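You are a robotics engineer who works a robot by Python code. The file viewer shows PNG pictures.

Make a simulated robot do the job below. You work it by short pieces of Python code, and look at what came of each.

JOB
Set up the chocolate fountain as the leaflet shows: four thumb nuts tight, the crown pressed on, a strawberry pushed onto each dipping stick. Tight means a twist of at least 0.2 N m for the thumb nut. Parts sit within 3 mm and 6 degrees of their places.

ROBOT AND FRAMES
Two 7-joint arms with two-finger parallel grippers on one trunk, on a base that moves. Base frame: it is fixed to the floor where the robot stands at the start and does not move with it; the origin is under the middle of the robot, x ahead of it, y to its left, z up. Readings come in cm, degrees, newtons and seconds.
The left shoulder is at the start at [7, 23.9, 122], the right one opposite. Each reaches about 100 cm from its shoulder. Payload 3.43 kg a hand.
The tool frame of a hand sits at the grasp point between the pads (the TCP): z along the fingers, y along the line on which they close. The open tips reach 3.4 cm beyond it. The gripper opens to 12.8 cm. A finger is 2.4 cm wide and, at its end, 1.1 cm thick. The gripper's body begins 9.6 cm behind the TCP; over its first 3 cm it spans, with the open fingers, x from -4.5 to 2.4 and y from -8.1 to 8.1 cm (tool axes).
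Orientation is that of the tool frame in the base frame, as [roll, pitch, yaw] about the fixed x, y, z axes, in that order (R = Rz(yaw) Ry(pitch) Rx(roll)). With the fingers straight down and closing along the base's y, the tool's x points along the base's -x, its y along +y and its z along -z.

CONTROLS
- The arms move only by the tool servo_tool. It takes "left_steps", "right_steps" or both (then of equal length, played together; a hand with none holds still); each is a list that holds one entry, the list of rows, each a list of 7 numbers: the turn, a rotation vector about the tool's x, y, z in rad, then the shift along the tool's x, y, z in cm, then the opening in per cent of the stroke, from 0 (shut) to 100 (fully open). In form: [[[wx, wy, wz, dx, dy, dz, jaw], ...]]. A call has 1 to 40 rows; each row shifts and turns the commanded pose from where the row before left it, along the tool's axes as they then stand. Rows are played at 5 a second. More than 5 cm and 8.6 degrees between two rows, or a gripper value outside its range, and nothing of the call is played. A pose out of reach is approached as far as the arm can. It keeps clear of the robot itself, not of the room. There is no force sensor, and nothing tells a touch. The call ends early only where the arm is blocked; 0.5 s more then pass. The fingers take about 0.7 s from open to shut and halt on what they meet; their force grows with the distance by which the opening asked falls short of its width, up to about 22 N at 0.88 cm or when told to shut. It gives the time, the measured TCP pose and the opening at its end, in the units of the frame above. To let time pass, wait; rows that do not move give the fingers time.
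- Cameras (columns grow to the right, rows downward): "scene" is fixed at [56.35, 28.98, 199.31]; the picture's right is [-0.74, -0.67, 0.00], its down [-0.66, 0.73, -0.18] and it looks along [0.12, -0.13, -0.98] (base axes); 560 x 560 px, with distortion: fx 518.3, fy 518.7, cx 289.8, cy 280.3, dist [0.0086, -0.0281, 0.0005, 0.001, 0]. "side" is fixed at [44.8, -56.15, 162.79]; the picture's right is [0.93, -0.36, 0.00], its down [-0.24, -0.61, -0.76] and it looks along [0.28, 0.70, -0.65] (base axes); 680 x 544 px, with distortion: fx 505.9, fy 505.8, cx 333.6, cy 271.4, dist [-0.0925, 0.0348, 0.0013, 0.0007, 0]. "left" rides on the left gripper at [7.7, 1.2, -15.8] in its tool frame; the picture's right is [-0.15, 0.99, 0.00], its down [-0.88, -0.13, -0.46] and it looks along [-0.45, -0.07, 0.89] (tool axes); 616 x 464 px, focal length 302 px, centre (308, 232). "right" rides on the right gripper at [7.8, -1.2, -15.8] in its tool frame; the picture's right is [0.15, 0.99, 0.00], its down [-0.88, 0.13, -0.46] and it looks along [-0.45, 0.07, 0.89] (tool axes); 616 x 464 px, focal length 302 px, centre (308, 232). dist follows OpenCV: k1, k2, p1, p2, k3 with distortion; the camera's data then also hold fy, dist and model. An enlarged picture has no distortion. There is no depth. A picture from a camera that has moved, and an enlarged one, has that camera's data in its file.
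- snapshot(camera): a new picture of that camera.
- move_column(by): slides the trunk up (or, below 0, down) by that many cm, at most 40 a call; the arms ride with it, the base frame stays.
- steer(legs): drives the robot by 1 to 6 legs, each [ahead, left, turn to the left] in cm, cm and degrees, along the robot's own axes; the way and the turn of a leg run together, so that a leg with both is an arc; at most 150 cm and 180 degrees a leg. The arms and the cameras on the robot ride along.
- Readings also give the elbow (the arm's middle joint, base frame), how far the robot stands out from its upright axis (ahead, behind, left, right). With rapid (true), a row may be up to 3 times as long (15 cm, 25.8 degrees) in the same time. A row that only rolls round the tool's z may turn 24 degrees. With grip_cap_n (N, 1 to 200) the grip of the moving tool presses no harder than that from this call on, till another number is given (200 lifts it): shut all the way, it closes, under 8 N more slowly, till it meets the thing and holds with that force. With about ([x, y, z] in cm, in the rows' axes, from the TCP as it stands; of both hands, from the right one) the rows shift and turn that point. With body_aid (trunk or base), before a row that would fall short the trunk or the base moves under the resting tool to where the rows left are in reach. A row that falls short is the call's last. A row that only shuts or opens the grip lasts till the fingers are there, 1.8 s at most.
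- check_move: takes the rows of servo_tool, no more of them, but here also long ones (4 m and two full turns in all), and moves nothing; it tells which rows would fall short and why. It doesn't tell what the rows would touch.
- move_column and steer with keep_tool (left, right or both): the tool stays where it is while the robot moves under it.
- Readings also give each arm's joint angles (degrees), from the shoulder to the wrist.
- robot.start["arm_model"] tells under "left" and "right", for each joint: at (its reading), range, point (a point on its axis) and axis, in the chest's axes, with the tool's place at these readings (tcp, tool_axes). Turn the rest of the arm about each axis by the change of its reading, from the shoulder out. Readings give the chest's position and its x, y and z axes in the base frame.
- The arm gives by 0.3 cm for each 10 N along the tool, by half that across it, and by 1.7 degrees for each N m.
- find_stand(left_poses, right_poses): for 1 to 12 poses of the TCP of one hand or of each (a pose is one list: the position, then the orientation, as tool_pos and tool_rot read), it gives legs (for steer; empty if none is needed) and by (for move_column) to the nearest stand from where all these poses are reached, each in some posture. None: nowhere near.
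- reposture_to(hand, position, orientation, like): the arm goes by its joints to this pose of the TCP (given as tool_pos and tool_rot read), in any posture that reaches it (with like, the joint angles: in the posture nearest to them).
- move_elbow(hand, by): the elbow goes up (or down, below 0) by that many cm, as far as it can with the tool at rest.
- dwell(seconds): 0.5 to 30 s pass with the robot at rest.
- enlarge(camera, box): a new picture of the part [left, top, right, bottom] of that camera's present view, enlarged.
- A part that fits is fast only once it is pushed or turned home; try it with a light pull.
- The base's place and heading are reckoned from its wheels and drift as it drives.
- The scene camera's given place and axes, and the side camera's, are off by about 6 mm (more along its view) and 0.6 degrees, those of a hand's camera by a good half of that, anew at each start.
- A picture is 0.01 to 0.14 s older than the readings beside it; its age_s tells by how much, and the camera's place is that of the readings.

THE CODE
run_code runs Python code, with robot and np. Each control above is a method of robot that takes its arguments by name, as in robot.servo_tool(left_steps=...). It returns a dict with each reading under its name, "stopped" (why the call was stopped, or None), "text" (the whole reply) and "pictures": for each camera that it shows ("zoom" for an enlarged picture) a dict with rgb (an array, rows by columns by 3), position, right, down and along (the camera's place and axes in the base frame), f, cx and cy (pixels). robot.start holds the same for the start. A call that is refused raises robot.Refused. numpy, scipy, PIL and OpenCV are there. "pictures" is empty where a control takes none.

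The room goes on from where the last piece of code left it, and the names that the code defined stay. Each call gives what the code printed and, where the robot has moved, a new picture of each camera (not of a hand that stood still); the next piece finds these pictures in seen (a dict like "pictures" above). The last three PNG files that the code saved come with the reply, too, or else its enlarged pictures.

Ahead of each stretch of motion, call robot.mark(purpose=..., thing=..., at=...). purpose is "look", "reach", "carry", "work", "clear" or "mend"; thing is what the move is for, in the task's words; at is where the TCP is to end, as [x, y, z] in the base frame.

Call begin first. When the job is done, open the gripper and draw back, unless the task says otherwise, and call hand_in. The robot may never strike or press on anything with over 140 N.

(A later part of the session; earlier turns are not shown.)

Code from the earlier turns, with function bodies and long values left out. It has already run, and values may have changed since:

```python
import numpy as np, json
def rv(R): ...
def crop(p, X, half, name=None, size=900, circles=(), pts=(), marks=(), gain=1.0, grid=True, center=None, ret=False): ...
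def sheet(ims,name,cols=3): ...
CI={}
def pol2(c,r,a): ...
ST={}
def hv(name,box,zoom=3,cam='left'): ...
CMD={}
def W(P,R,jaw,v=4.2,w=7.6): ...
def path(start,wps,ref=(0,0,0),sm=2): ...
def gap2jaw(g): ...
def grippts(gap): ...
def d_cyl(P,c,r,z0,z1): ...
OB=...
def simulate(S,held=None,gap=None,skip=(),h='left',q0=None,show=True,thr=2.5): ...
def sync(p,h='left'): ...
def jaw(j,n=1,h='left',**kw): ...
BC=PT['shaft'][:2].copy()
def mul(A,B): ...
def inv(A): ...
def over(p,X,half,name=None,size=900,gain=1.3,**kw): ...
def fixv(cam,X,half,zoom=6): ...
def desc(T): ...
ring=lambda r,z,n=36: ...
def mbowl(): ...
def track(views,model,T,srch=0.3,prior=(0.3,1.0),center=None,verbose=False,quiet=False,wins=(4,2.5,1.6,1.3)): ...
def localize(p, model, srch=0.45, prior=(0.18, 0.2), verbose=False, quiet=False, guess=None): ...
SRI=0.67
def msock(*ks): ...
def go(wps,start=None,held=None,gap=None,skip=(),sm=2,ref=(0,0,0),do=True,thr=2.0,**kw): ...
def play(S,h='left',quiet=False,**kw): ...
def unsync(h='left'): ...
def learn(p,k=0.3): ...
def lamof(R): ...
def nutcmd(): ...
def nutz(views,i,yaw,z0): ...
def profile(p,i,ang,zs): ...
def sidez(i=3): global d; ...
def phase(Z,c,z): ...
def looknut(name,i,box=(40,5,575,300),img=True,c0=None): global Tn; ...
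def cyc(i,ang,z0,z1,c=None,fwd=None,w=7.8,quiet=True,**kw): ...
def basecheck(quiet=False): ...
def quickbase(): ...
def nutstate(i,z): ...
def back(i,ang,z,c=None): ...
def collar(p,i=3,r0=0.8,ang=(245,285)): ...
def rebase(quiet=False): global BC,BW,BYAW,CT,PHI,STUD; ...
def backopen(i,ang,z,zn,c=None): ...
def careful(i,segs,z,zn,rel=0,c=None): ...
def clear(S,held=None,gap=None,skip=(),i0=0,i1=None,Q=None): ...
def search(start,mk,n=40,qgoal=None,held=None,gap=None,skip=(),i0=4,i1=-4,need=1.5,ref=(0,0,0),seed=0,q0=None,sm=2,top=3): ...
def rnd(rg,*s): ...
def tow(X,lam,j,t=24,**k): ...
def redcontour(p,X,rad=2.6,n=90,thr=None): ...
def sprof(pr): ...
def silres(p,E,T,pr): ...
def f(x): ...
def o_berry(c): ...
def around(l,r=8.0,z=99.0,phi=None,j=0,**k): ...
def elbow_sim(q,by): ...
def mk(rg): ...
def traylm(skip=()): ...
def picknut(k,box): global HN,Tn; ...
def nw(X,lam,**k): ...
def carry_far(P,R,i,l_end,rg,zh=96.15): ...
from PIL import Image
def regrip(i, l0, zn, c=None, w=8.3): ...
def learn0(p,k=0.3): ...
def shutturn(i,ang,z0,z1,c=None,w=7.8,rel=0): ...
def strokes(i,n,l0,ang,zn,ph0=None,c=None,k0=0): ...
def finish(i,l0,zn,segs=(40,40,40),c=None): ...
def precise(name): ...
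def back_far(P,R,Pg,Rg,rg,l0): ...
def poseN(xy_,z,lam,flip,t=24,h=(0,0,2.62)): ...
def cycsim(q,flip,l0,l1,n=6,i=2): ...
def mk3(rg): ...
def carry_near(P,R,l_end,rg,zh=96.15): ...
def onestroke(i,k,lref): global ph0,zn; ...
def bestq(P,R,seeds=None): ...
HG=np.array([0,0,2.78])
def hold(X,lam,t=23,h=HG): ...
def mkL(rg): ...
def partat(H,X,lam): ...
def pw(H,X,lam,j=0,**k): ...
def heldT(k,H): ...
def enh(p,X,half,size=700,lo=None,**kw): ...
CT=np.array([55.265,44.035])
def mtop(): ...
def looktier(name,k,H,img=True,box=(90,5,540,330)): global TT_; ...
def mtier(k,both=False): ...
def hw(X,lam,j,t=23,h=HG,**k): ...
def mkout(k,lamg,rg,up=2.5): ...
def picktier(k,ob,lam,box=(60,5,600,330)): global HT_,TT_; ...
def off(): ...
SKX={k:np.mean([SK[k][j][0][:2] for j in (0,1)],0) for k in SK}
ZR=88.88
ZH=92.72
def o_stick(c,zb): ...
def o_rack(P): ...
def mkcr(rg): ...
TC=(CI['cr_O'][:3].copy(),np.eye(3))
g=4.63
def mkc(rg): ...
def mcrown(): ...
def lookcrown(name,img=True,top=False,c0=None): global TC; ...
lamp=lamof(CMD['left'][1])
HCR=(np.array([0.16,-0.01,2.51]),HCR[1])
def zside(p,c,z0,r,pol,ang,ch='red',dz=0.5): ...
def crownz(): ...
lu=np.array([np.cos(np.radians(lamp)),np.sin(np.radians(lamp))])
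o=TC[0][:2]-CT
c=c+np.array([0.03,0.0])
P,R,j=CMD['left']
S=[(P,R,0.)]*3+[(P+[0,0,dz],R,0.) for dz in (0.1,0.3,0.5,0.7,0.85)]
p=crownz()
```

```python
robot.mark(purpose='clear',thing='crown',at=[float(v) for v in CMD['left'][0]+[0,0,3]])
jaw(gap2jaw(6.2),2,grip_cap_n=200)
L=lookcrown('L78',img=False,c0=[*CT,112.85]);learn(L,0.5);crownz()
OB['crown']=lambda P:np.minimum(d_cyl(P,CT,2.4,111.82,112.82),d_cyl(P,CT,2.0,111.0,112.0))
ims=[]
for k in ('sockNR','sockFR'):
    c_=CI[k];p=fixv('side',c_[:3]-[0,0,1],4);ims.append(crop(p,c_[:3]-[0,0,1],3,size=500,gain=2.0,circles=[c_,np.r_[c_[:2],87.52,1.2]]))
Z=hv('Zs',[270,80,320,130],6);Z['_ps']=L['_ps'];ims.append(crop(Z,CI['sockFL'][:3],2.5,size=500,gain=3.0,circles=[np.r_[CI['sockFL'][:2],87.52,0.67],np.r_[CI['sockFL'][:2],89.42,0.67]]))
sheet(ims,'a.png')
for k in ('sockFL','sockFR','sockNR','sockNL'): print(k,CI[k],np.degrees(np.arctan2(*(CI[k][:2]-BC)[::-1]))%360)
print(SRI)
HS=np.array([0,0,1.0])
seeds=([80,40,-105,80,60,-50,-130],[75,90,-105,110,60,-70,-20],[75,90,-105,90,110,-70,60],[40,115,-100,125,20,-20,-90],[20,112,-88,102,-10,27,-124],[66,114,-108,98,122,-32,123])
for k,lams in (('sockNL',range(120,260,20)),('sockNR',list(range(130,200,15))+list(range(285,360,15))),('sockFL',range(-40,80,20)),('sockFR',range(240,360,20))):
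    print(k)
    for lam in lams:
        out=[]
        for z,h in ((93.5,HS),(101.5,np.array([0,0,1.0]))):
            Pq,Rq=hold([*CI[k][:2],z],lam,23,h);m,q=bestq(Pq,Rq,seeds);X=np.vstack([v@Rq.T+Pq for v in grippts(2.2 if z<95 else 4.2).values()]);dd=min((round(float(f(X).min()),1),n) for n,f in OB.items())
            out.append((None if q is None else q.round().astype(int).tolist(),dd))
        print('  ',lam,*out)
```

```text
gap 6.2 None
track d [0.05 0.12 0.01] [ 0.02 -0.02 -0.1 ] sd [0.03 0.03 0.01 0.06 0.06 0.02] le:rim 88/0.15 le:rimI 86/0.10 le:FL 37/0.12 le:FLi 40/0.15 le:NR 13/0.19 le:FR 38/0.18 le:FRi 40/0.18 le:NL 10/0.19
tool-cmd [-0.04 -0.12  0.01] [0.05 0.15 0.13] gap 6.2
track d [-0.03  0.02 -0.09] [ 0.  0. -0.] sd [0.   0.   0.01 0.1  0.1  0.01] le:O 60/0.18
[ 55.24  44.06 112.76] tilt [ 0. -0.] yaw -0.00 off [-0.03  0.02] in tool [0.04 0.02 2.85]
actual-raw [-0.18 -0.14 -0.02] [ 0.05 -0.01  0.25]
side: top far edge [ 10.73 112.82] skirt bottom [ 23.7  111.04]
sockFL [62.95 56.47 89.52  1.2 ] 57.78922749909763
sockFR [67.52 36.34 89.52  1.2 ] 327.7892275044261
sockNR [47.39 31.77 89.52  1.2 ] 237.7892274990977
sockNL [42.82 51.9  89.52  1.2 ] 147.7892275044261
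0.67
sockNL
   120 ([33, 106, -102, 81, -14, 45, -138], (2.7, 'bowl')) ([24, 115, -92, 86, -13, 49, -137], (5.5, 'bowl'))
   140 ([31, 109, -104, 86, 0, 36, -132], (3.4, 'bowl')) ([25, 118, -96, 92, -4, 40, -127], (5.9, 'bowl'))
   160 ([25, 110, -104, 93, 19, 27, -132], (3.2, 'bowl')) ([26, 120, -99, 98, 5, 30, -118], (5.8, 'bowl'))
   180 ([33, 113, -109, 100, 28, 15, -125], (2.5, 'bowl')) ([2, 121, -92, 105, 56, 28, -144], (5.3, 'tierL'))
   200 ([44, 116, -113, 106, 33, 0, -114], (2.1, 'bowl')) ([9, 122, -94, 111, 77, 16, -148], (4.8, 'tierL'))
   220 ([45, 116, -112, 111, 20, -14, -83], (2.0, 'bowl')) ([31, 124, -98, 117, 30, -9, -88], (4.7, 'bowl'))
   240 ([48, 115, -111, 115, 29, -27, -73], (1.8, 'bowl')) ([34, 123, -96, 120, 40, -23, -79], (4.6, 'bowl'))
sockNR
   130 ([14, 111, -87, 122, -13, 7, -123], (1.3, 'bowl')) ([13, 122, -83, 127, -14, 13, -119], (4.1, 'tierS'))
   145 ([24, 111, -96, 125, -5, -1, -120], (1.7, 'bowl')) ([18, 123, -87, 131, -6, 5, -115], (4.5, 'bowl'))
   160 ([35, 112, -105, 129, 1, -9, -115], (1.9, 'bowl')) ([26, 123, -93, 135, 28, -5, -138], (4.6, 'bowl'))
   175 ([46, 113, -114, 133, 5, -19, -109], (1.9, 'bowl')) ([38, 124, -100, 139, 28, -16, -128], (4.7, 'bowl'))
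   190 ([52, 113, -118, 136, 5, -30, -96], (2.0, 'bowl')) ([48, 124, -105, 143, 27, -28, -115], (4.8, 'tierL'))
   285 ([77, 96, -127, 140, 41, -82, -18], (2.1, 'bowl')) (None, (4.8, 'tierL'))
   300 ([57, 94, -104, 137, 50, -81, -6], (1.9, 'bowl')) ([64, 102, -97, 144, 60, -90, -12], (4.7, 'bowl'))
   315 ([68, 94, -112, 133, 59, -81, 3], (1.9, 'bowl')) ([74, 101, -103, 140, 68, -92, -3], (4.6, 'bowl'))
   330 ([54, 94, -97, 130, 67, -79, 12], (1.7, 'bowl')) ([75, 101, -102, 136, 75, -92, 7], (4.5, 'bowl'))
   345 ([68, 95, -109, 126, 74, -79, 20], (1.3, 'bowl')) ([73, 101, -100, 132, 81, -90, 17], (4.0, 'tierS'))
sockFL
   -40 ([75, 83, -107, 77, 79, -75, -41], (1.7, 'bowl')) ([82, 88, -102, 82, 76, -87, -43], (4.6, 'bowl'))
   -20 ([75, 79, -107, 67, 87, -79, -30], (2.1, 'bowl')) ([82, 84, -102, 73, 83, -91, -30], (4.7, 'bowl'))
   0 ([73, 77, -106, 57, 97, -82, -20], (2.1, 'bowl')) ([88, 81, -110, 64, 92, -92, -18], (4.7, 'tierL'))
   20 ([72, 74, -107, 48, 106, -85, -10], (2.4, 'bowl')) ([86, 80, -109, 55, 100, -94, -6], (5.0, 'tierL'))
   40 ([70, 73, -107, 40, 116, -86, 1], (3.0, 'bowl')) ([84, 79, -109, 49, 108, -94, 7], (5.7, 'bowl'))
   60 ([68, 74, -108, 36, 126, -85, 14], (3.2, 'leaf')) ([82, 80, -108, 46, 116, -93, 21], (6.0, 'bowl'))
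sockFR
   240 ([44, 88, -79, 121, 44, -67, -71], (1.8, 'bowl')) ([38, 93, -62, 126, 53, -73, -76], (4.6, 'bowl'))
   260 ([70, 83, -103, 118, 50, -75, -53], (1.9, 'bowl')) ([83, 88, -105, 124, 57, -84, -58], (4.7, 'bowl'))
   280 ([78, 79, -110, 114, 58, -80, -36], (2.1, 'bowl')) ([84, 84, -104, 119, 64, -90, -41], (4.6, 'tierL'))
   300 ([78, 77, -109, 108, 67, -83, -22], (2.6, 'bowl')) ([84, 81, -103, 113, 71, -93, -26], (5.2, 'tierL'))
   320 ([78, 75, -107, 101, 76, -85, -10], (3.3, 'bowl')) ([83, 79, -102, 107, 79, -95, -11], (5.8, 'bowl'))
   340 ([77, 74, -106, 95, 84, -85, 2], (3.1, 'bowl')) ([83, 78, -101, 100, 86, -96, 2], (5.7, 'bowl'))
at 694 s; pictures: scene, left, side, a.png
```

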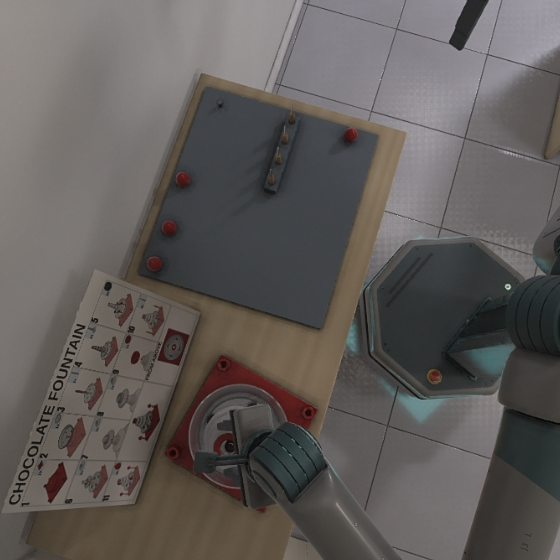

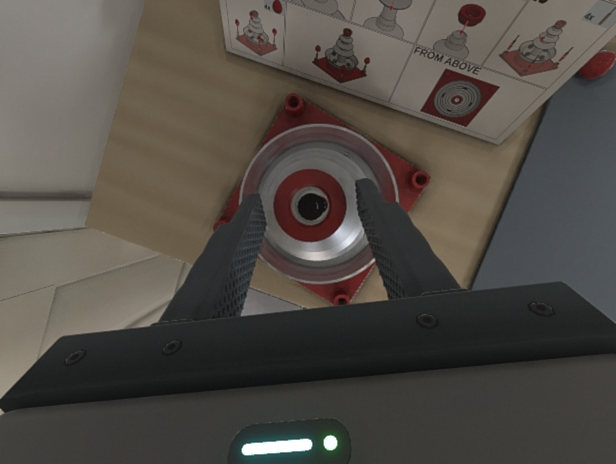

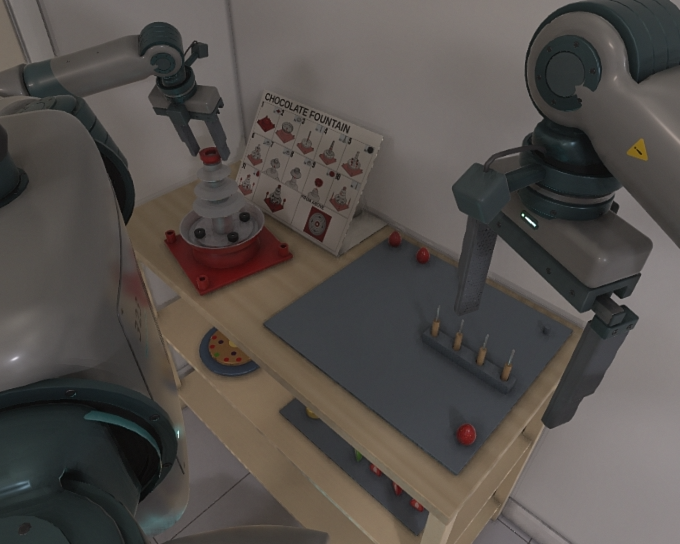

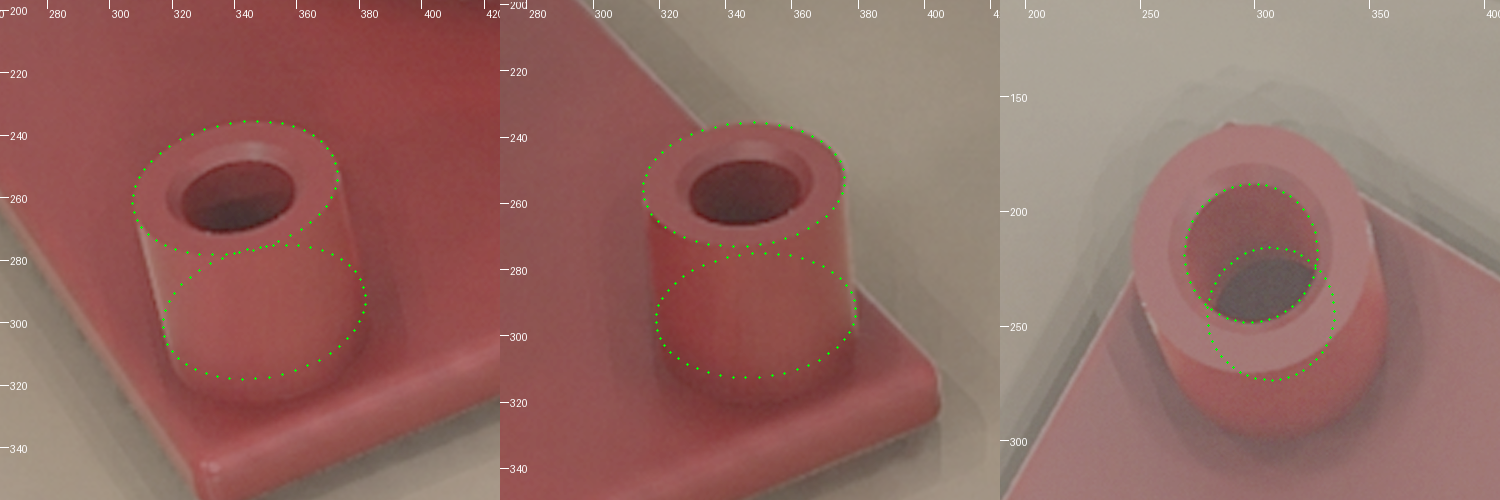

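```python
def farhalf(c,h=80): return lambda o:[(np.degrees(np.arctan2(c[1]-o[1],c[0]-o[0]))-h,np.degrees(np.arctan2(c[1]-o[1],c[0]-o[0]))+h)]
def nearhalf(c,h=70): return lambda o:[(np.degrees(np.arctan2(o[1]-c[1],o[0]-c[0]))-h,np.degrees(np.arctan2(o[1]-c[1],o[0]-c[0]))+h)]
def mstick(X=(0,0,0),full=True):
    X=np.array(X,float)
    return [dict(n='h',c=np.r_[X,0.6],pol=-1,ch='red',thr=0.6,np=48,freer=False,sg=0.35,**({} if full else {'ang':farhalf(X)}))]+([dict(n='p',c=np.r_[X+[0,0,3.72],0.2],pol=1,ch='red',thr=0.5,np=32,freer=False,sg=0.4,ang=farhalf(X,95))] if full else [])
LEFT=[1,2,3,4]
def mrack(tgt=None):
    out=[]
    for k in (1,2,3,4):
        if k not in LEFT: out.append(dict(n='hole%d'%k,c=np.r_[SKX[k],ZR,0.78],pol=1,thr=0.5,freer=True,np=40))
        elif k!=tgt: out+=[dict(m,n='h%d'%k,sg=0.7) for m in mstick([*SKX[k],ZH],False)]+[dict(n='hole%d'%k,c=np.r_[SKX[k],ZR,0.78],pol=1,thr=0.5,freer=False,np=40,ang=nearhalf(SKX[k]),sg=0.7)]
    return out
GS=gap2jaw(2.8)
P,R,j=unsync();X0=P+R@HG;l0=lamof(R);lams=195;Pg,Rg=hold([*SKX[1],ZH],lams,23,HS)
def mks(rg):
    a=rnd(rg,3,2,1,10,4,4,3,10)
    return [hw(X0+[0,0,1.5],l0,j,v=1.0),hw(X0+[0.7,0,3.3],l0,j,v=2),hw(np.array([66,40,115.5])+a[:3],230+a[3],j),hw(np.array([82,20,108])+a[4:7],210+a[7],GS),W(Pg+[0,3,10.5],Rg,GS),W(Pg+[0,0,8],Rg,GS,v=3),W(Pg+[0,0,5],Rg,GS,v=2.2),W(Pg+[0,0,3.0],Rg,GS,v=1.4)]
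w=search(CMD['left'],mks,n=25,qgoal=[(2,-100,0.1)],i0=3,i1=-2,need=0.8)
robot.mark(purpose='reach',thing='dipping stick',at=[float(v) for v in Pg])
S,q=go(w,thr=2.5)
L=hv('Lp',(150,40,500,320),5);P,R=localize(L,mrack(1)+mstick([*SKX[1],ZH]),guess=CMD['left'][0],prior=(0.2,0.15));print(P-CMD['left'][0],np.degrees(rv(R@CMD['left'][1].T)))
sheet([over(L,[*SKX[1],ZH],9,size=700,gain=1.5),over(L,[*SKX[1],ZH],1.8,size=700,gain=1.5)],'a.png')
```

```text
cost 12.7 rows 22 [  82   40 -112  114   49  -72  -78] [61 26 35 10 94 20 52] [2 6 2 3 2 2 5] (np.float64(1.0972799808208678), 'stick1', 19)
rows 22 ikerr 0.02 margins [61 26 35 10 94 20 52] qend [  82   40 -112  114   49  -72  -78] elbow [ 69.  26. 132.] 
  near: [('fing', 'crown', 0.68, 0), ('fing', 'stick1', 0.87, 22), ('fing', 'tower', 1.54, 0), ('fing', 'tierS', 1.66, 0), ('fing', 'stick2', 1.91, 22)]
every row is in reach
t 699.6 cmd [86.81 -0.98 96.64] read-cmd [ 0.02 -0.02  0.15] [-0.14  0.17 -0.14] cam-cmd [-0.01 -0.01  0.14] [-0.2   0.18 -0.11] gap 2.8 
  q [82.2, 41.0, -109.7, 116.1, 49.0, -73.6, -78.9] elbow [68.17, 26.96, 130.86] chest [28.05, -22.9, 136.53]
track d [0.05 0.03 0.01] [-0.15 -0.05 -0.1 ] sd [0.   0.   0.02 0.04 0.04 0.02] le:h2 16/0.30 le:hole2 15/0.52 le:h3 9/0.90 le:hole3 15/0.18 le:hole4 13/0.15 le:h 37/0.13 le:p 16/0.10
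[-0.14 -0.1   0.05] [-0.02  0.22 -0.03]
at 700 s; pictures: scene, left, side, a.png
```

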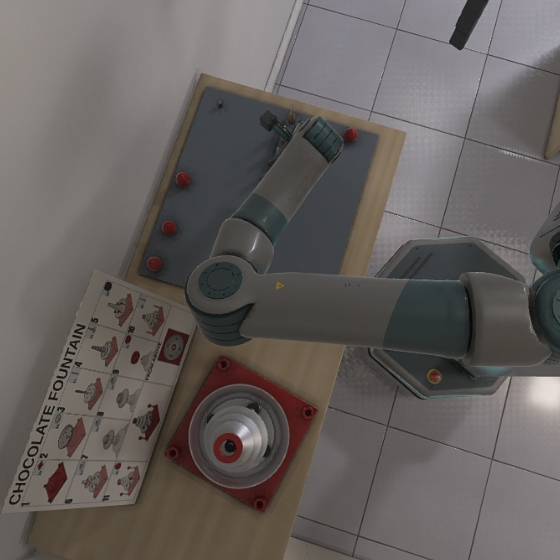

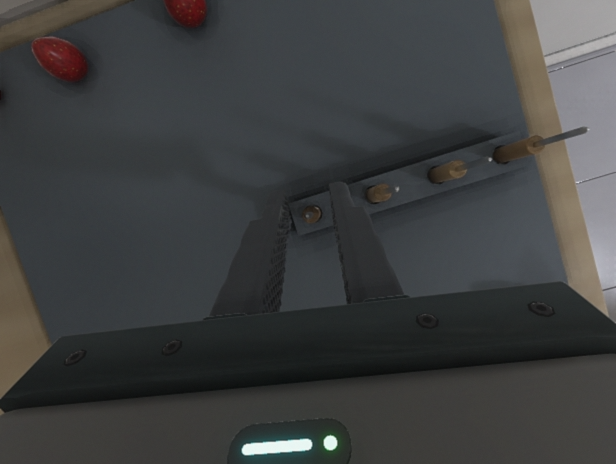

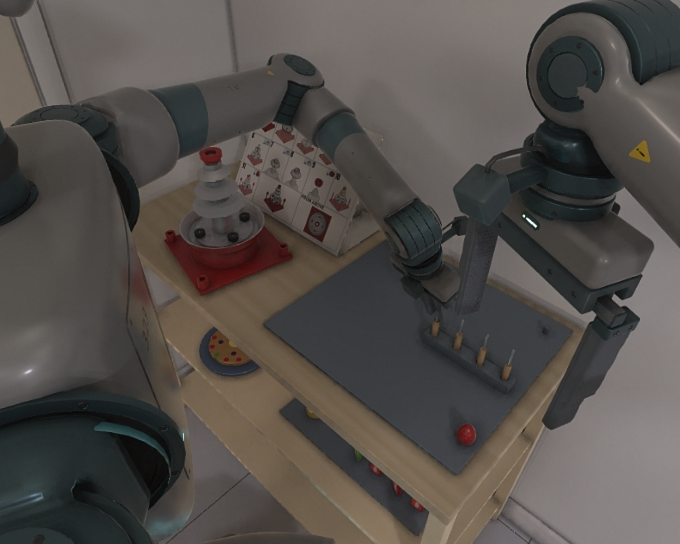

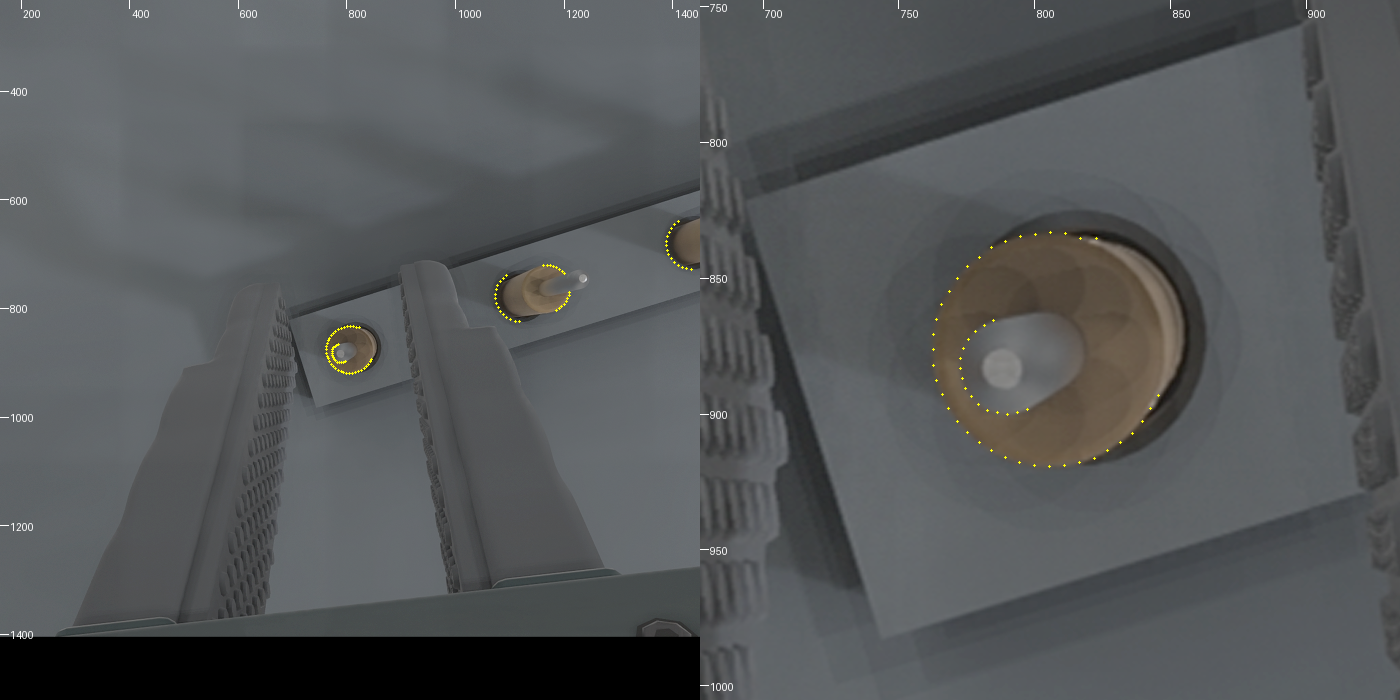

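```python
def mstick(X=(0,0,0),full=True):
    X=np.array(X,float)
    return [dict(n='h',c=np.r_[X,0.6],pol=-1,ch='red',thr=0.6,np=56,freer=False,sg=0.35,ang=farhalf(X,120 if full else 80),nomask=full)]+([dict(n='p',c=np.r_[X+[0,0,4.06],0.085],pol=-1,thr=0.5,np=28,freer=True,sg=0.35,nomask=True)] if full else [])
def stickinhand(L,T0):
    Z=hv('Zk',[280,180,345,245],6);Z['_ps']=L['_ps']
    T=track([Z],mstick(),T0,srch=0.15,prior=([.2,.2,.05],[2,2,.01]));return T,Z
def pickstick(k,lam):
    global HK,TK
    Pg,Rg=hold([*SKX[k],ZH],lam,23,HS)
    S=path(CMD['left'],[W(Pg+[0,0,1.2],Rg,gap2jaw(2.4),v=1.0),W(Pg,Rg,gap2jaw(2.0),v=0.8)]);simulate(S,thr=1.5);play(S,quiet=True);jaw(0,2)
    L=hv('Lp2',(150,40,600,320),4.5);P,R=localize(L,mrack(k),guess=CMD['left'][0],prior=(0.12,0.12));learn(L,0.4)
    TK,Z=stickinhand(L,(np.r_[SKX[k],ZH],np.eye(3)));HK=mul(inv((P,R)),TK);print(desc(TK),'moved',TK[0][:2]-SKX[k],'handle top in tool',HK[0],'axis in tool',HK[1][:,2])
    LEFT.remove(k);OB.pop('stick%d'%k);over(Z,TK[0],1.8,'a.png',size=500,gain=1.6)
learn(L,0.6);sync(L);pickstick(1,195)
def heldK(): return np.vstack([ring(0.6,z,8) for z in (0,-2,-4,-6)]+[ring(0.2,4,4)])@HK[1].T+HK[0]
P,R,j=unsync();X0=P+R@HK[0];l0=lamof(R)
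def toNL(rg):
    a=rnd(rg,3,3,1,10,2,1.2,10,10);c=CI['sockNL'][:2];le=155+a[7]
    return [pw(HK,X0+[0,0,2.6],l0,v=1.3),pw(HK,X0+[0,0,4.5],l0,v=2.5),pw(HK,X0+[-3,4,7],l0),pw(HK,np.array([72,22,100.5])+a[:3],185+a[3]),pw(HK,[56+a[4],31+a[5],100.5],170+a[6]),pw(HK,[45.5,36+a[5],100.5],162+a[6]),pw(HK,[41.5,45,100.3],le+2,v=3.5),pw(HK,[*c,98.2],le,v=2.5),pw(HK,[*c,96.15],le,v=1.0)]
w=search(CMD['left'],toNL,n=30,held=heldK(),gap=1.2,i0=4,i1=-3,need=1.5,ref=HK[0])
S,q=go(w,held=heldK(),gap=1.2,ref=HK[0],thr=3,do=False)
```

```text
actual-raw [-0.14 -0.1   0.05] [-0.02  0.22 -0.03]
sync [-0.14 -0.1   0.05] [-0.02  0.22 -0.03]
rows 6 ikerr 0.01 margins [ 88  63  36  29 115  42  93] qend [  79   40 -111  113   46  -71  -79] elbow [ 68.  26. 129.] 
  near: [('fing', 'stick1', 0.4, 6), ('fing', 'rack', 1.16, 6)]
gap 1.09 None
track d [-0.08 -0.06 -0.04] [-0.21 -0.11 -0.14] sd [0.01 0.01 0.02 0.06 0.06 0.03] le:h2 18/0.06 le:hole2 15/0.15 le:h3 18/0.19 le:hole3 15/0.18 le:h4 15/0.31 le:hole4 8/1.07
actual-raw [-0.02  0.04 -0.01] [ 0.13 -0.01 -0.14]
track d [-0.02  0.07  0.02] [-0.08  0.01  0.  ] sd [0.   0.   0.03 0.04 0.03 0.01] le:h 29/0.17 le:p 27/0.05
[87.16 -0.81 92.74] tilt [0.01 0.08] yaw -0.00 moved [-0.02  0.07] handle top in tool [-0.04 -0.01  0.94] axis in tool [ 0.39 -0.   -0.92]
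cost 59.8 rows 27 [  -5  112  -88   93   42   37 -154] [ 60  24  30   9 101  41   5] [28  7 10  7  6 21 11] (np.float64(-0.01708955880872795), 'bowl', 17)
cost 60.0 rows 27 [  -6  111  -87   91   38   39 -154] [ 60  23  30   4 103  40   6] [27  7  9  7  6 21 12] (np.float64(1.604535621558226), 'bowl', 17)
rows 27 ikerr 0.01 margins [ 60  23  30   4 103  40   6] qend [  -6  111  -87   91   38   39 -154] elbow [ 36.  42. 149.] 
  near: [('held', 'rack', -0.87, 2), ('held', 'tray', -0.02, 0), ('fing', 'rack', 1.14, 0), ('held', 'bowl', 1.6, 17), ('fing', 'stick2', 2.54, 0), ('fing', 'bowl', 2.61, 27)]
every row is in reach
at 703 s; pictures: scene, left, side, a.png
```

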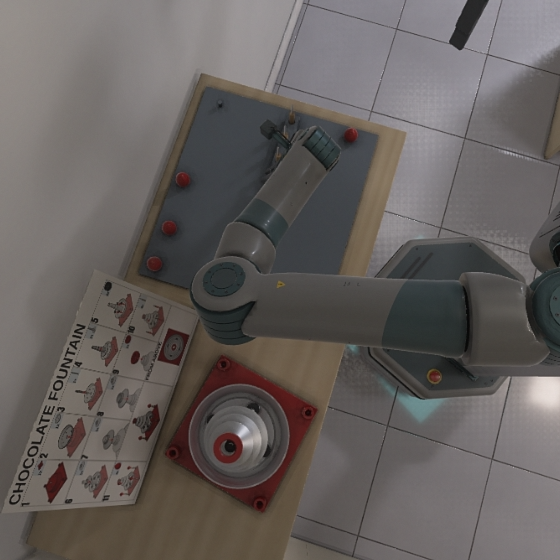

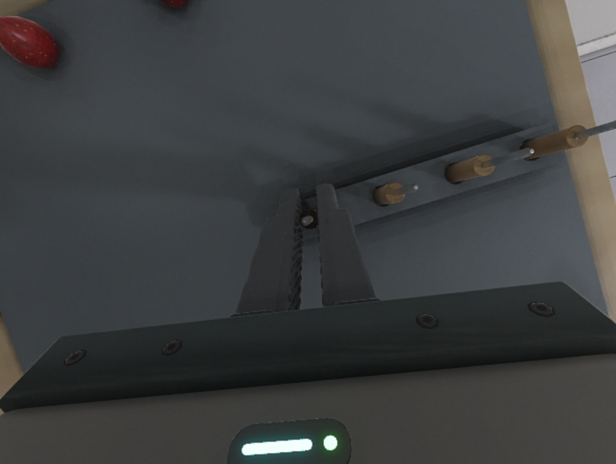

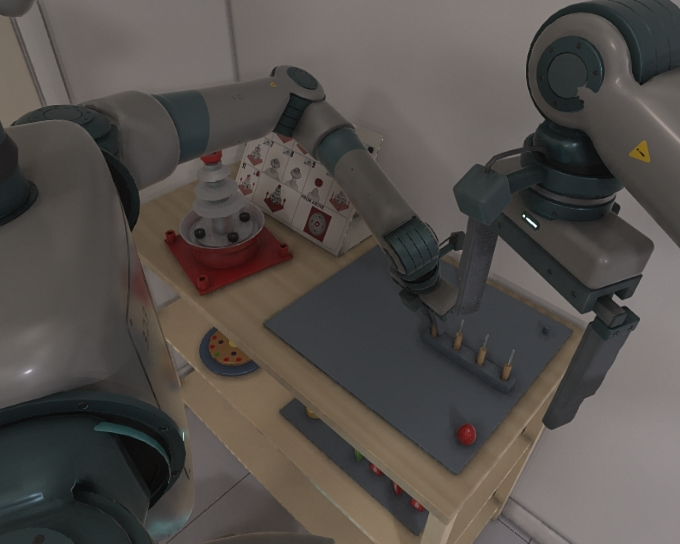

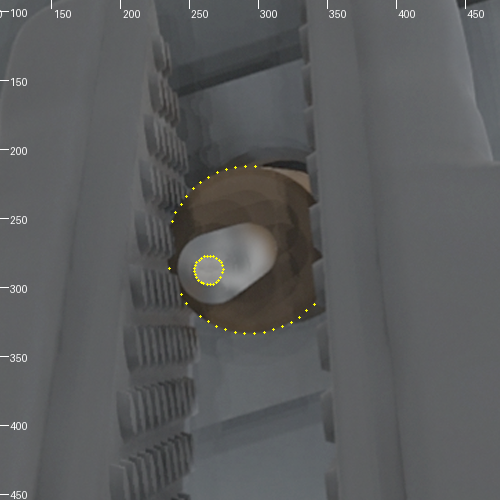

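```python
def toNL(rg):
    a=rnd(rg,3,3,1,15,1.2,1.0,20,30,15,15);c=CI['sockNL'][:2];le=212+a[7];r_=11.2+a[4];z=101.9+0.4*a[5]
    return [pw(HK,X0+[0,0,2.6],l0,v=1.3),pw(HK,X0+[0,0,4.5],l0,v=2.5),pw(HK,X0+[-2,4,7],l0),pw(HK,np.array([73,23,101.5])+a[:3],200+a[3]),pw(HK,[*pol2(BC,r_+0.8,280),z],212+a[6]),pw(HK,[*pol2(BC,r_,240),z],205+a[8]),pw(HK,[*pol2(BC,r_+0.6,200),z],(205+le)/2+a[9]*0.5,v=3.8),pw(HK,[*pol2(BC,13.8,162),z-0.6],le,v=3.2),pw(HK,[*c,98.5],le,v=2.3),pw(HK,[*c,96.15],le,v=1.0)]
w=search(CMD['left'],toNL,n=60,held=heldK(),gap=1.2,i0=5,i1=-3,need=1.2,ref=HK[0])
S,q=go(w,held=heldK(),gap=1.2,ref=HK[0],thr=3,do=False);print([round(lamof(k['R'])) for k in w])
Image.new('RGB',(8,8)).save('a.png')
```

```text
cost 16.5 rows 27 [  89  129 -121  117   52  -49 -118] [ 81  12  26   4 110  41  40] [2 8 2 4 2 4 8] (np.float64(1.4795824072756885), 'bowl', 18)
rows 27 ikerr 0.02 margins [ 81  12  26   4 110  41  40] qend [  89  129 -121  117   52  -49 -118] elbow [  9.  36. 135.] 
  near: [('held', 'rack', -0.84, 2), ('held', 'tray', -0.02, 0), ('fing', 'rack', 1.14, 0), ('fing', 'tierL', 1.38, 17), ('held', 'bowl', 1.48, 18), ('fing', 'stick2', 2.54, 0), ('fing', 'bowl', 2.74, 27), ('fing', 'tierM', 2.89, 16)]
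every row is in reach
[195, 195, 195, 202, 200, 201, 216, 239, 239, 239]
at 703 s; pictures: scene, side, a.png
```

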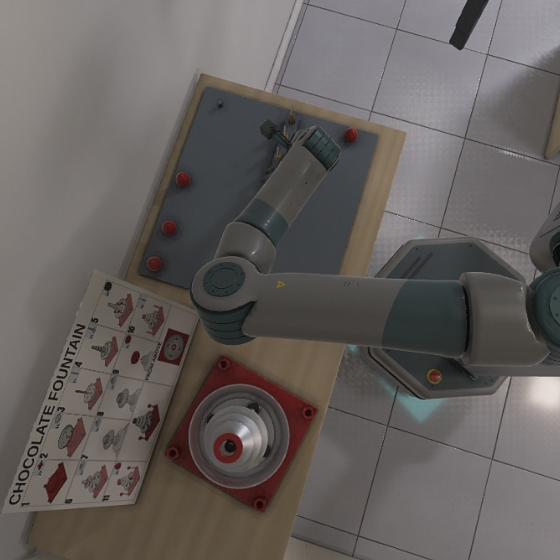

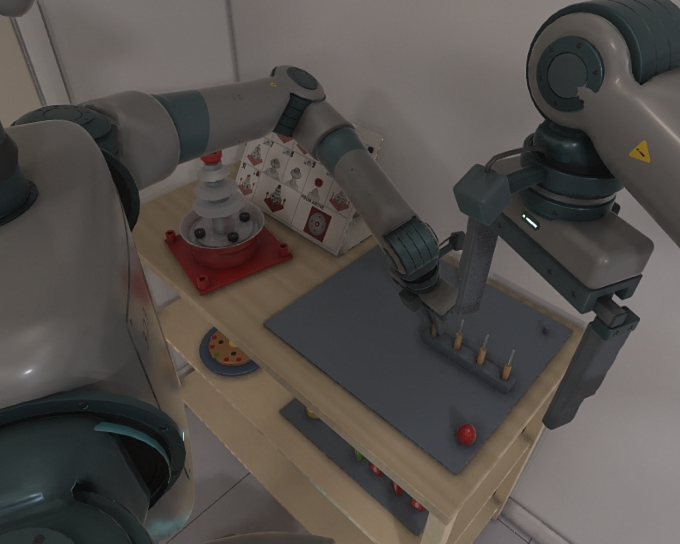

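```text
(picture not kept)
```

```python
def nearside(H,rg,z=102.6,j=0,r0=11.0,lam=198,le=235,v=3.3):
    a=rnd(rg,0.7,0.5,10,10,8);r_=r0+a[0];z=z+a[1];l1=lam+a[2];le=le+a[4]
    return [pw(H,[*pol2(BC,r_+2.2,298),z],l1+4+a[3],j)]+[pw(H,[*pol2(BC,r_+dr,ph),z],l1+(le-l1)*f,j,v=v) for ph,dr,f in ((275,0.3,0),(255,0,0),(235,0,0),(215,0.3,0.2),(195,1.0,0.5),(175,2.2,0.8))],le
def toNL(rg):
    a=rnd(rg,3,3,1,10);c=CI['sockNL'][:2];mid,le=nearside(HK,rg)
    return [pw(HK,X0+[0,0,2.6],l0,v=1.3),pw(HK,X0+[0,0,4.5],l0,v=2.5),pw(HK,X0+[-2,4,7],l0),pw(HK,np.array([75,21,101.5])+a[:3],200+a[3])]+mid+[pw(HK,[*pol2(BC,14.3,156),101.5],le,v=3.0),pw(HK,[*c,98.5],le,v=2.3),pw(HK,[*c,96.15],le,v=1.0)]
w=search(CMD['left'],toNL,n=40,held=heldK(),gap=1.2,i0=5,i1=-3,need=2.0,ref=HK[0])
S,q=go(w,held=heldK(),gap=1.2,ref=HK[0],thr=3,do=False);print([round(lamof(k['R'])) for k in w])
Image.new('RGB',(8,8)).save('a.png')
```

```text
cost 18.5 rows 29 [  88  130 -120  115   57  -44 -132] [ 81  11  27   5 104  40  29] [ 2  8  2  4  3  4 11] (np.float64(1.612062080840729), 'bowl', 17)
cost 19.0 rows 30 [  92  131 -121  116   53  -50 -124] [ 78  10  26   6 104  41  23] [ 3  7  2  4  3  5 11] (np.float64(1.745490398045079), 'tierL', 18)
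cost 20.3 rows 30 [  94  131 -121  117   51  -54 -117] [ 76  10  26   4 108  41  30] [ 3  7  2  4  2  5 10] (np.float64(1.9039007822068945), 'tierL', 18)
cost 20.9 rows 29 [  91  132 -121  115   58  -45 -137] [ 79   9  26   5 102  41  19] [2 8 2 4 3 3 9] (np.float64(2.10373561571765), 'bowl', 18)
rows 29 ikerr 0.01 margins [ 79   9  26   5 102  41  19] qend [  91  132 -121  115   58  -45 -137] elbow [  8.  35. 134.] 
  near: [('held', 'rack', -0.85, 2), ('held', 'tray', -0.02, 0), ('fing', 'rack', 1.14, 0), ('fing', 'tierL', 2.01, 18), ('held', 'bowl', 2.1, 18), ('fing', 'stick2', 2.54, 0), ('body', 'crown', 2.6, 16), ('fing', 'bowl', 2.76, 29)]
every row is in reach
[195, 195, 195, 197, 192, 190, 190, 190, 198, 209, 220, 227, 227, 227]
at 703 s; pictures: scene, side, a.png
```

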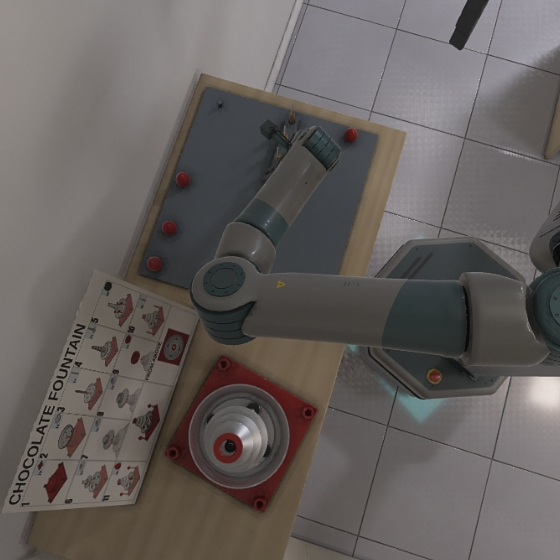

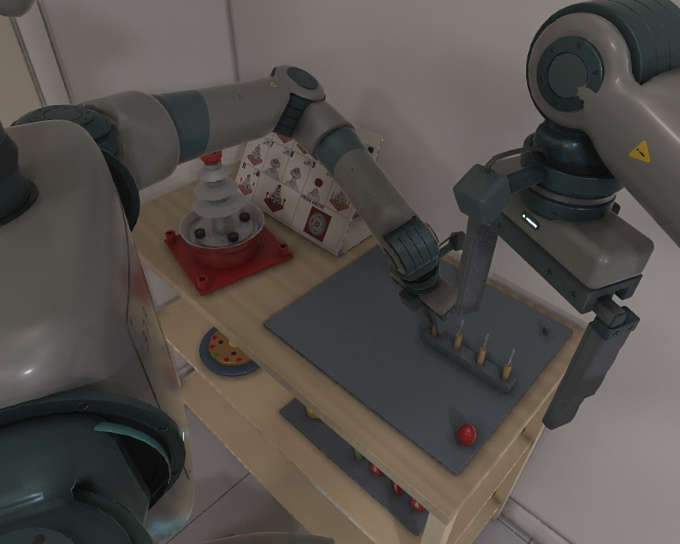

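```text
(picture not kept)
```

```python
robot.mark(purpose='carry',thing='dipping stick',at=[float(v) for v in partat(HK,[*CI['sockNL'][:2],93.15],227)[0]])
play(S)
FILLED=[]
def mbase2(tgt=None):
    return mbowl()+msock(*[k for k in ('sockFL','sockNR','sockFR','sockNL') if k not in FILLED and k!=tgt])+[m for k in FILLED if k!=tgt for m in msock(k)[:1]]+[dict(n='cr',c=np.r_[CT+[0,0.02],112.82,2.4],pol=-1,ch='red',thr=0.7,sg=0.8,ang=farhalf(CT))]+([] if tgt is None else [dict(msock(tgt)[0],n='T',ang=farhalf(CI[tgt][:2],180))])
def lookstick(name,sock,img=True):
    global TK
    L=hv(name,(5,5,611,320),3);P,R=localize(L,mbase2(sock),guess=CMD['left'][0],srch=0.4,prior=(0.18,0.15));print('tool-cmd',P-CMD['left'][0],np.degrees(rv(R@CMD['left'][1].T)),'gap',ST['left_finger_gap'])
    TK,Z=stickinhand(L,mul((P,R),HK));b=TK[0]-6*TK[1][:,2];print(desc(TK),'bottom off',b[:2]-CI[sock][:2],'z %.2f'%b[2],'in tool',R.T@(TK[0]-P))
    if img:
        p=fixv('side',[*CI[sock][:2],93],8);s=fixv('scene',[*CI[sock][:2],91],5)
        sheet([over(L,[*(CI[sock][:2]+BC)/2,92],17,size=600,gain=1.4),over(Z,TK[0],1.8,size=600,gain=1.8,circles=[CI[sock]]),crop(p,[*CI[sock][:2],93],6,size=600,gain=1.6,circles=[CI[sock],np.r_[b,0.6]])],'a.png')
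    return L
L=lookstick('L80','sockNL')
```

```text
t 708.8 cmd [42.6  51.65 97.03] read-cmd [0.24 0.25 0.08] [ 0.07  0.31 -0.17] cam-cmd [0.38 0.28 0.22] [-0.01  0.21 -0.21] gap 1.09 
  q [82.5, 128.7, -118.5, 114.9, 58.0, -39.7, -131.5] elbow [9.84, 36.05, 137.78] chest [27.8, -22.78, 136.2]
track d [-0.01  0.05 -0.04] [-0.02 -0.04 -0.09] sd [0.01 0.01 0.03 0.09 0.12 0.04] le:rim 41/0.11 le:rimI 43/0.12 le:T 10/0.14
tool-cmd [0.08 0.02 0.1 ] [ 0.05  0.29 -0.1 ] gap 1.09
track d [-0.03 -0.07 -0.  ] [ 0.53 -0.26 -0.  ] sd [0.12 0.12 0.05 1.63 1.63 0.01] le:p 15/0.37
[42.87 51.85 96.25] tilt [ 0.04 -0.58] yaw 31.59 bottom off [0.04 0.01] z 90.25 in tool [-0.11  0.02  0.91]
at 709 s; pictures: scene, left, side, a.png
```

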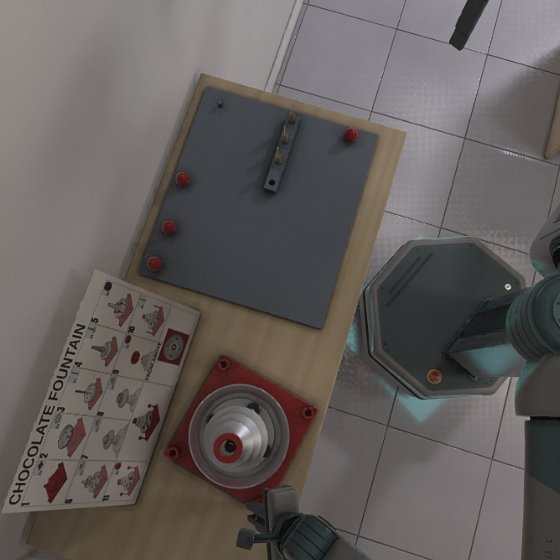

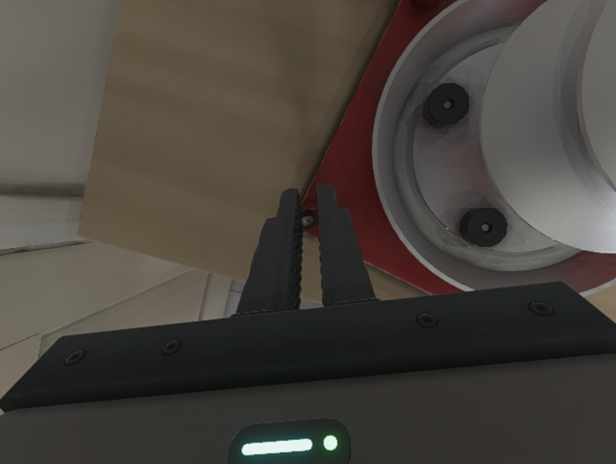

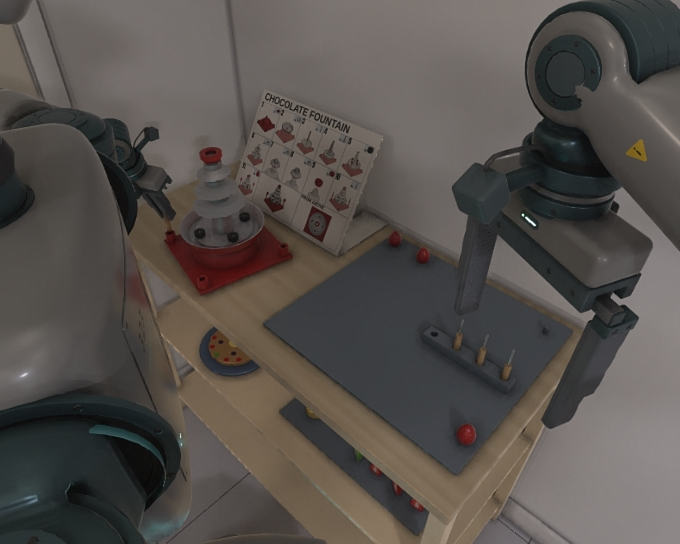

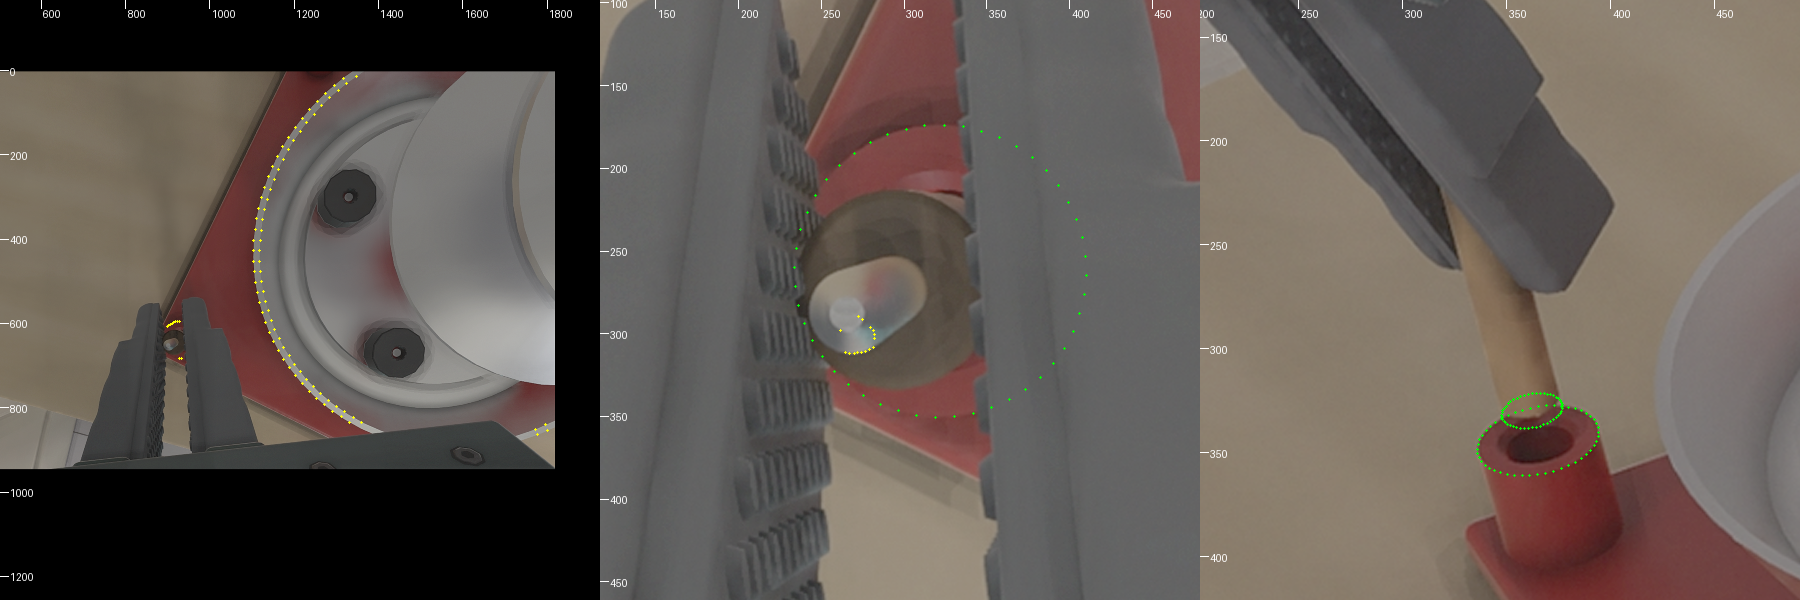

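```python
def lookstick(name,sock,img=False):
    global TK
    L=hv(name,(5,5,611,320),3);P,R=localize(L,mbase2(sock),guess=CMD['left'][0],srch=0.4,prior=(0.18,0.15));print('tool-cmd',P-CMD['left'][0],np.degrees(rv(R@CMD['left'][1].T)),'gap',ST['left_finger_gap'])
    TK=mul((P,R),HK);b=TK[0]-6*TK[1][:,2];print('   ',desc(TK),'bottom off',b[:2]-CI[sock][:2],'z %.2f'%b[2])
    if img:
        Z=hv('Zk',[280,180,345,245],6);Z['_ps']=L['_ps'];p=fixv('side',[*CI[sock][:2],93],8)
        sheet([over(L,[*(CI[sock][:2]+BC)/2,92],17,size=550,gain=1.4),crop(Z,TK[0],1.8,size=550,gain=1.8,circles=[CI[sock],np.r_[TK[0],0.6],np.r_[TK[0]+4.06*TK[1][:,2],0.085]]),crop(p,[*CI[sock][:2],93],6,size=550,gain=1.6,circles=[CI[sock],np.r_[b,0.6]])],'a.png')
    return L
def koff(sock): return (TK[0]-6*TK[1][:,2])[:2]-CI[sock][:2]
def insert(sock,L):
    learn(L);sync(L);lam=lamof(CMD['left'][1]);c=CI[sock][:2].copy()
    S,q=go([pw(HK,[*c,95.75],lam,v=0.3),pw(HK,[*c,94.9],lam,v=0.3)],ref=HK[0],gap=1.2,thr=0.1,sm=1,quiet=True);L=lookstick('Lk1',sock)
    if TK[0][2]>95.08: print('not in');return False
    c=c-0.7*koff(sock)
    S,q=go([pw(HK,[*c,93.6],lam,v=0.5),pw(HK,[*c,93.0+(94.9-TK[0][2])],lam,v=0.25)],ref=HK[0],gap=1.2,thr=0.1,sm=1,quiet=True);L=lookstick('Lk2',sock,img=True)
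    return True
print(insert('sockNL',L))
```

```text
actual-raw [0.08 0.02 0.1 ] [ 0.05  0.29 -0.1 ]
sync [0.08 0.02 0.1 ] [ 0.05  0.29 -0.1 ]
rows 6 ikerr 0.01 margins [ 85  18  26  29 107  75  41] qend [  85  128 -121  114   55  -40 -129] elbow [ 10.  36. 137.] 
  near: []
every row is in reach
track d [0.11 0.05 0.07] [ 0.    0.   -0.09] sd [0.01 0.01 0.03 0.1  0.13 0.05] le:rim 35/0.19 le:rimI 37/0.13 le:T 7/0.12
tool-cmd [-0.12  0.04 -0.19] [-0.09 -0.49 -0.1 ] gap 1.09
    [42.72 51.94 94.72] tilt [-0.49  0.09] yaw 32.07 bottom off [-0.06  0.03] z 88.72
rows 6 ikerr 0.02 margins [ 84  19  22  30 109  76  43] qend [  86  127 -125  113   53  -38 -128] elbow [ 10.  37. 136.] 
  near: []
every row is in reach
track d [0.05 0.09 0.08] [ 0.01 -0.01  0.02] sd [0.02 0.03 0.04 0.15 0.14 0.15] le:rim 31/0.18 le:rimI 32/0.13
tool-cmd [-0.04 -0.01 -0.1 ] [-0.04 -0.41 -0.12] gap 1.09
    [42.83 51.87 93.08] tilt [-0.41  0.04] yaw 32.05 bottom off [ 0.05 -0.04] z 87.08
True
at 712 s; pictures: scene, left, side, a.png
```

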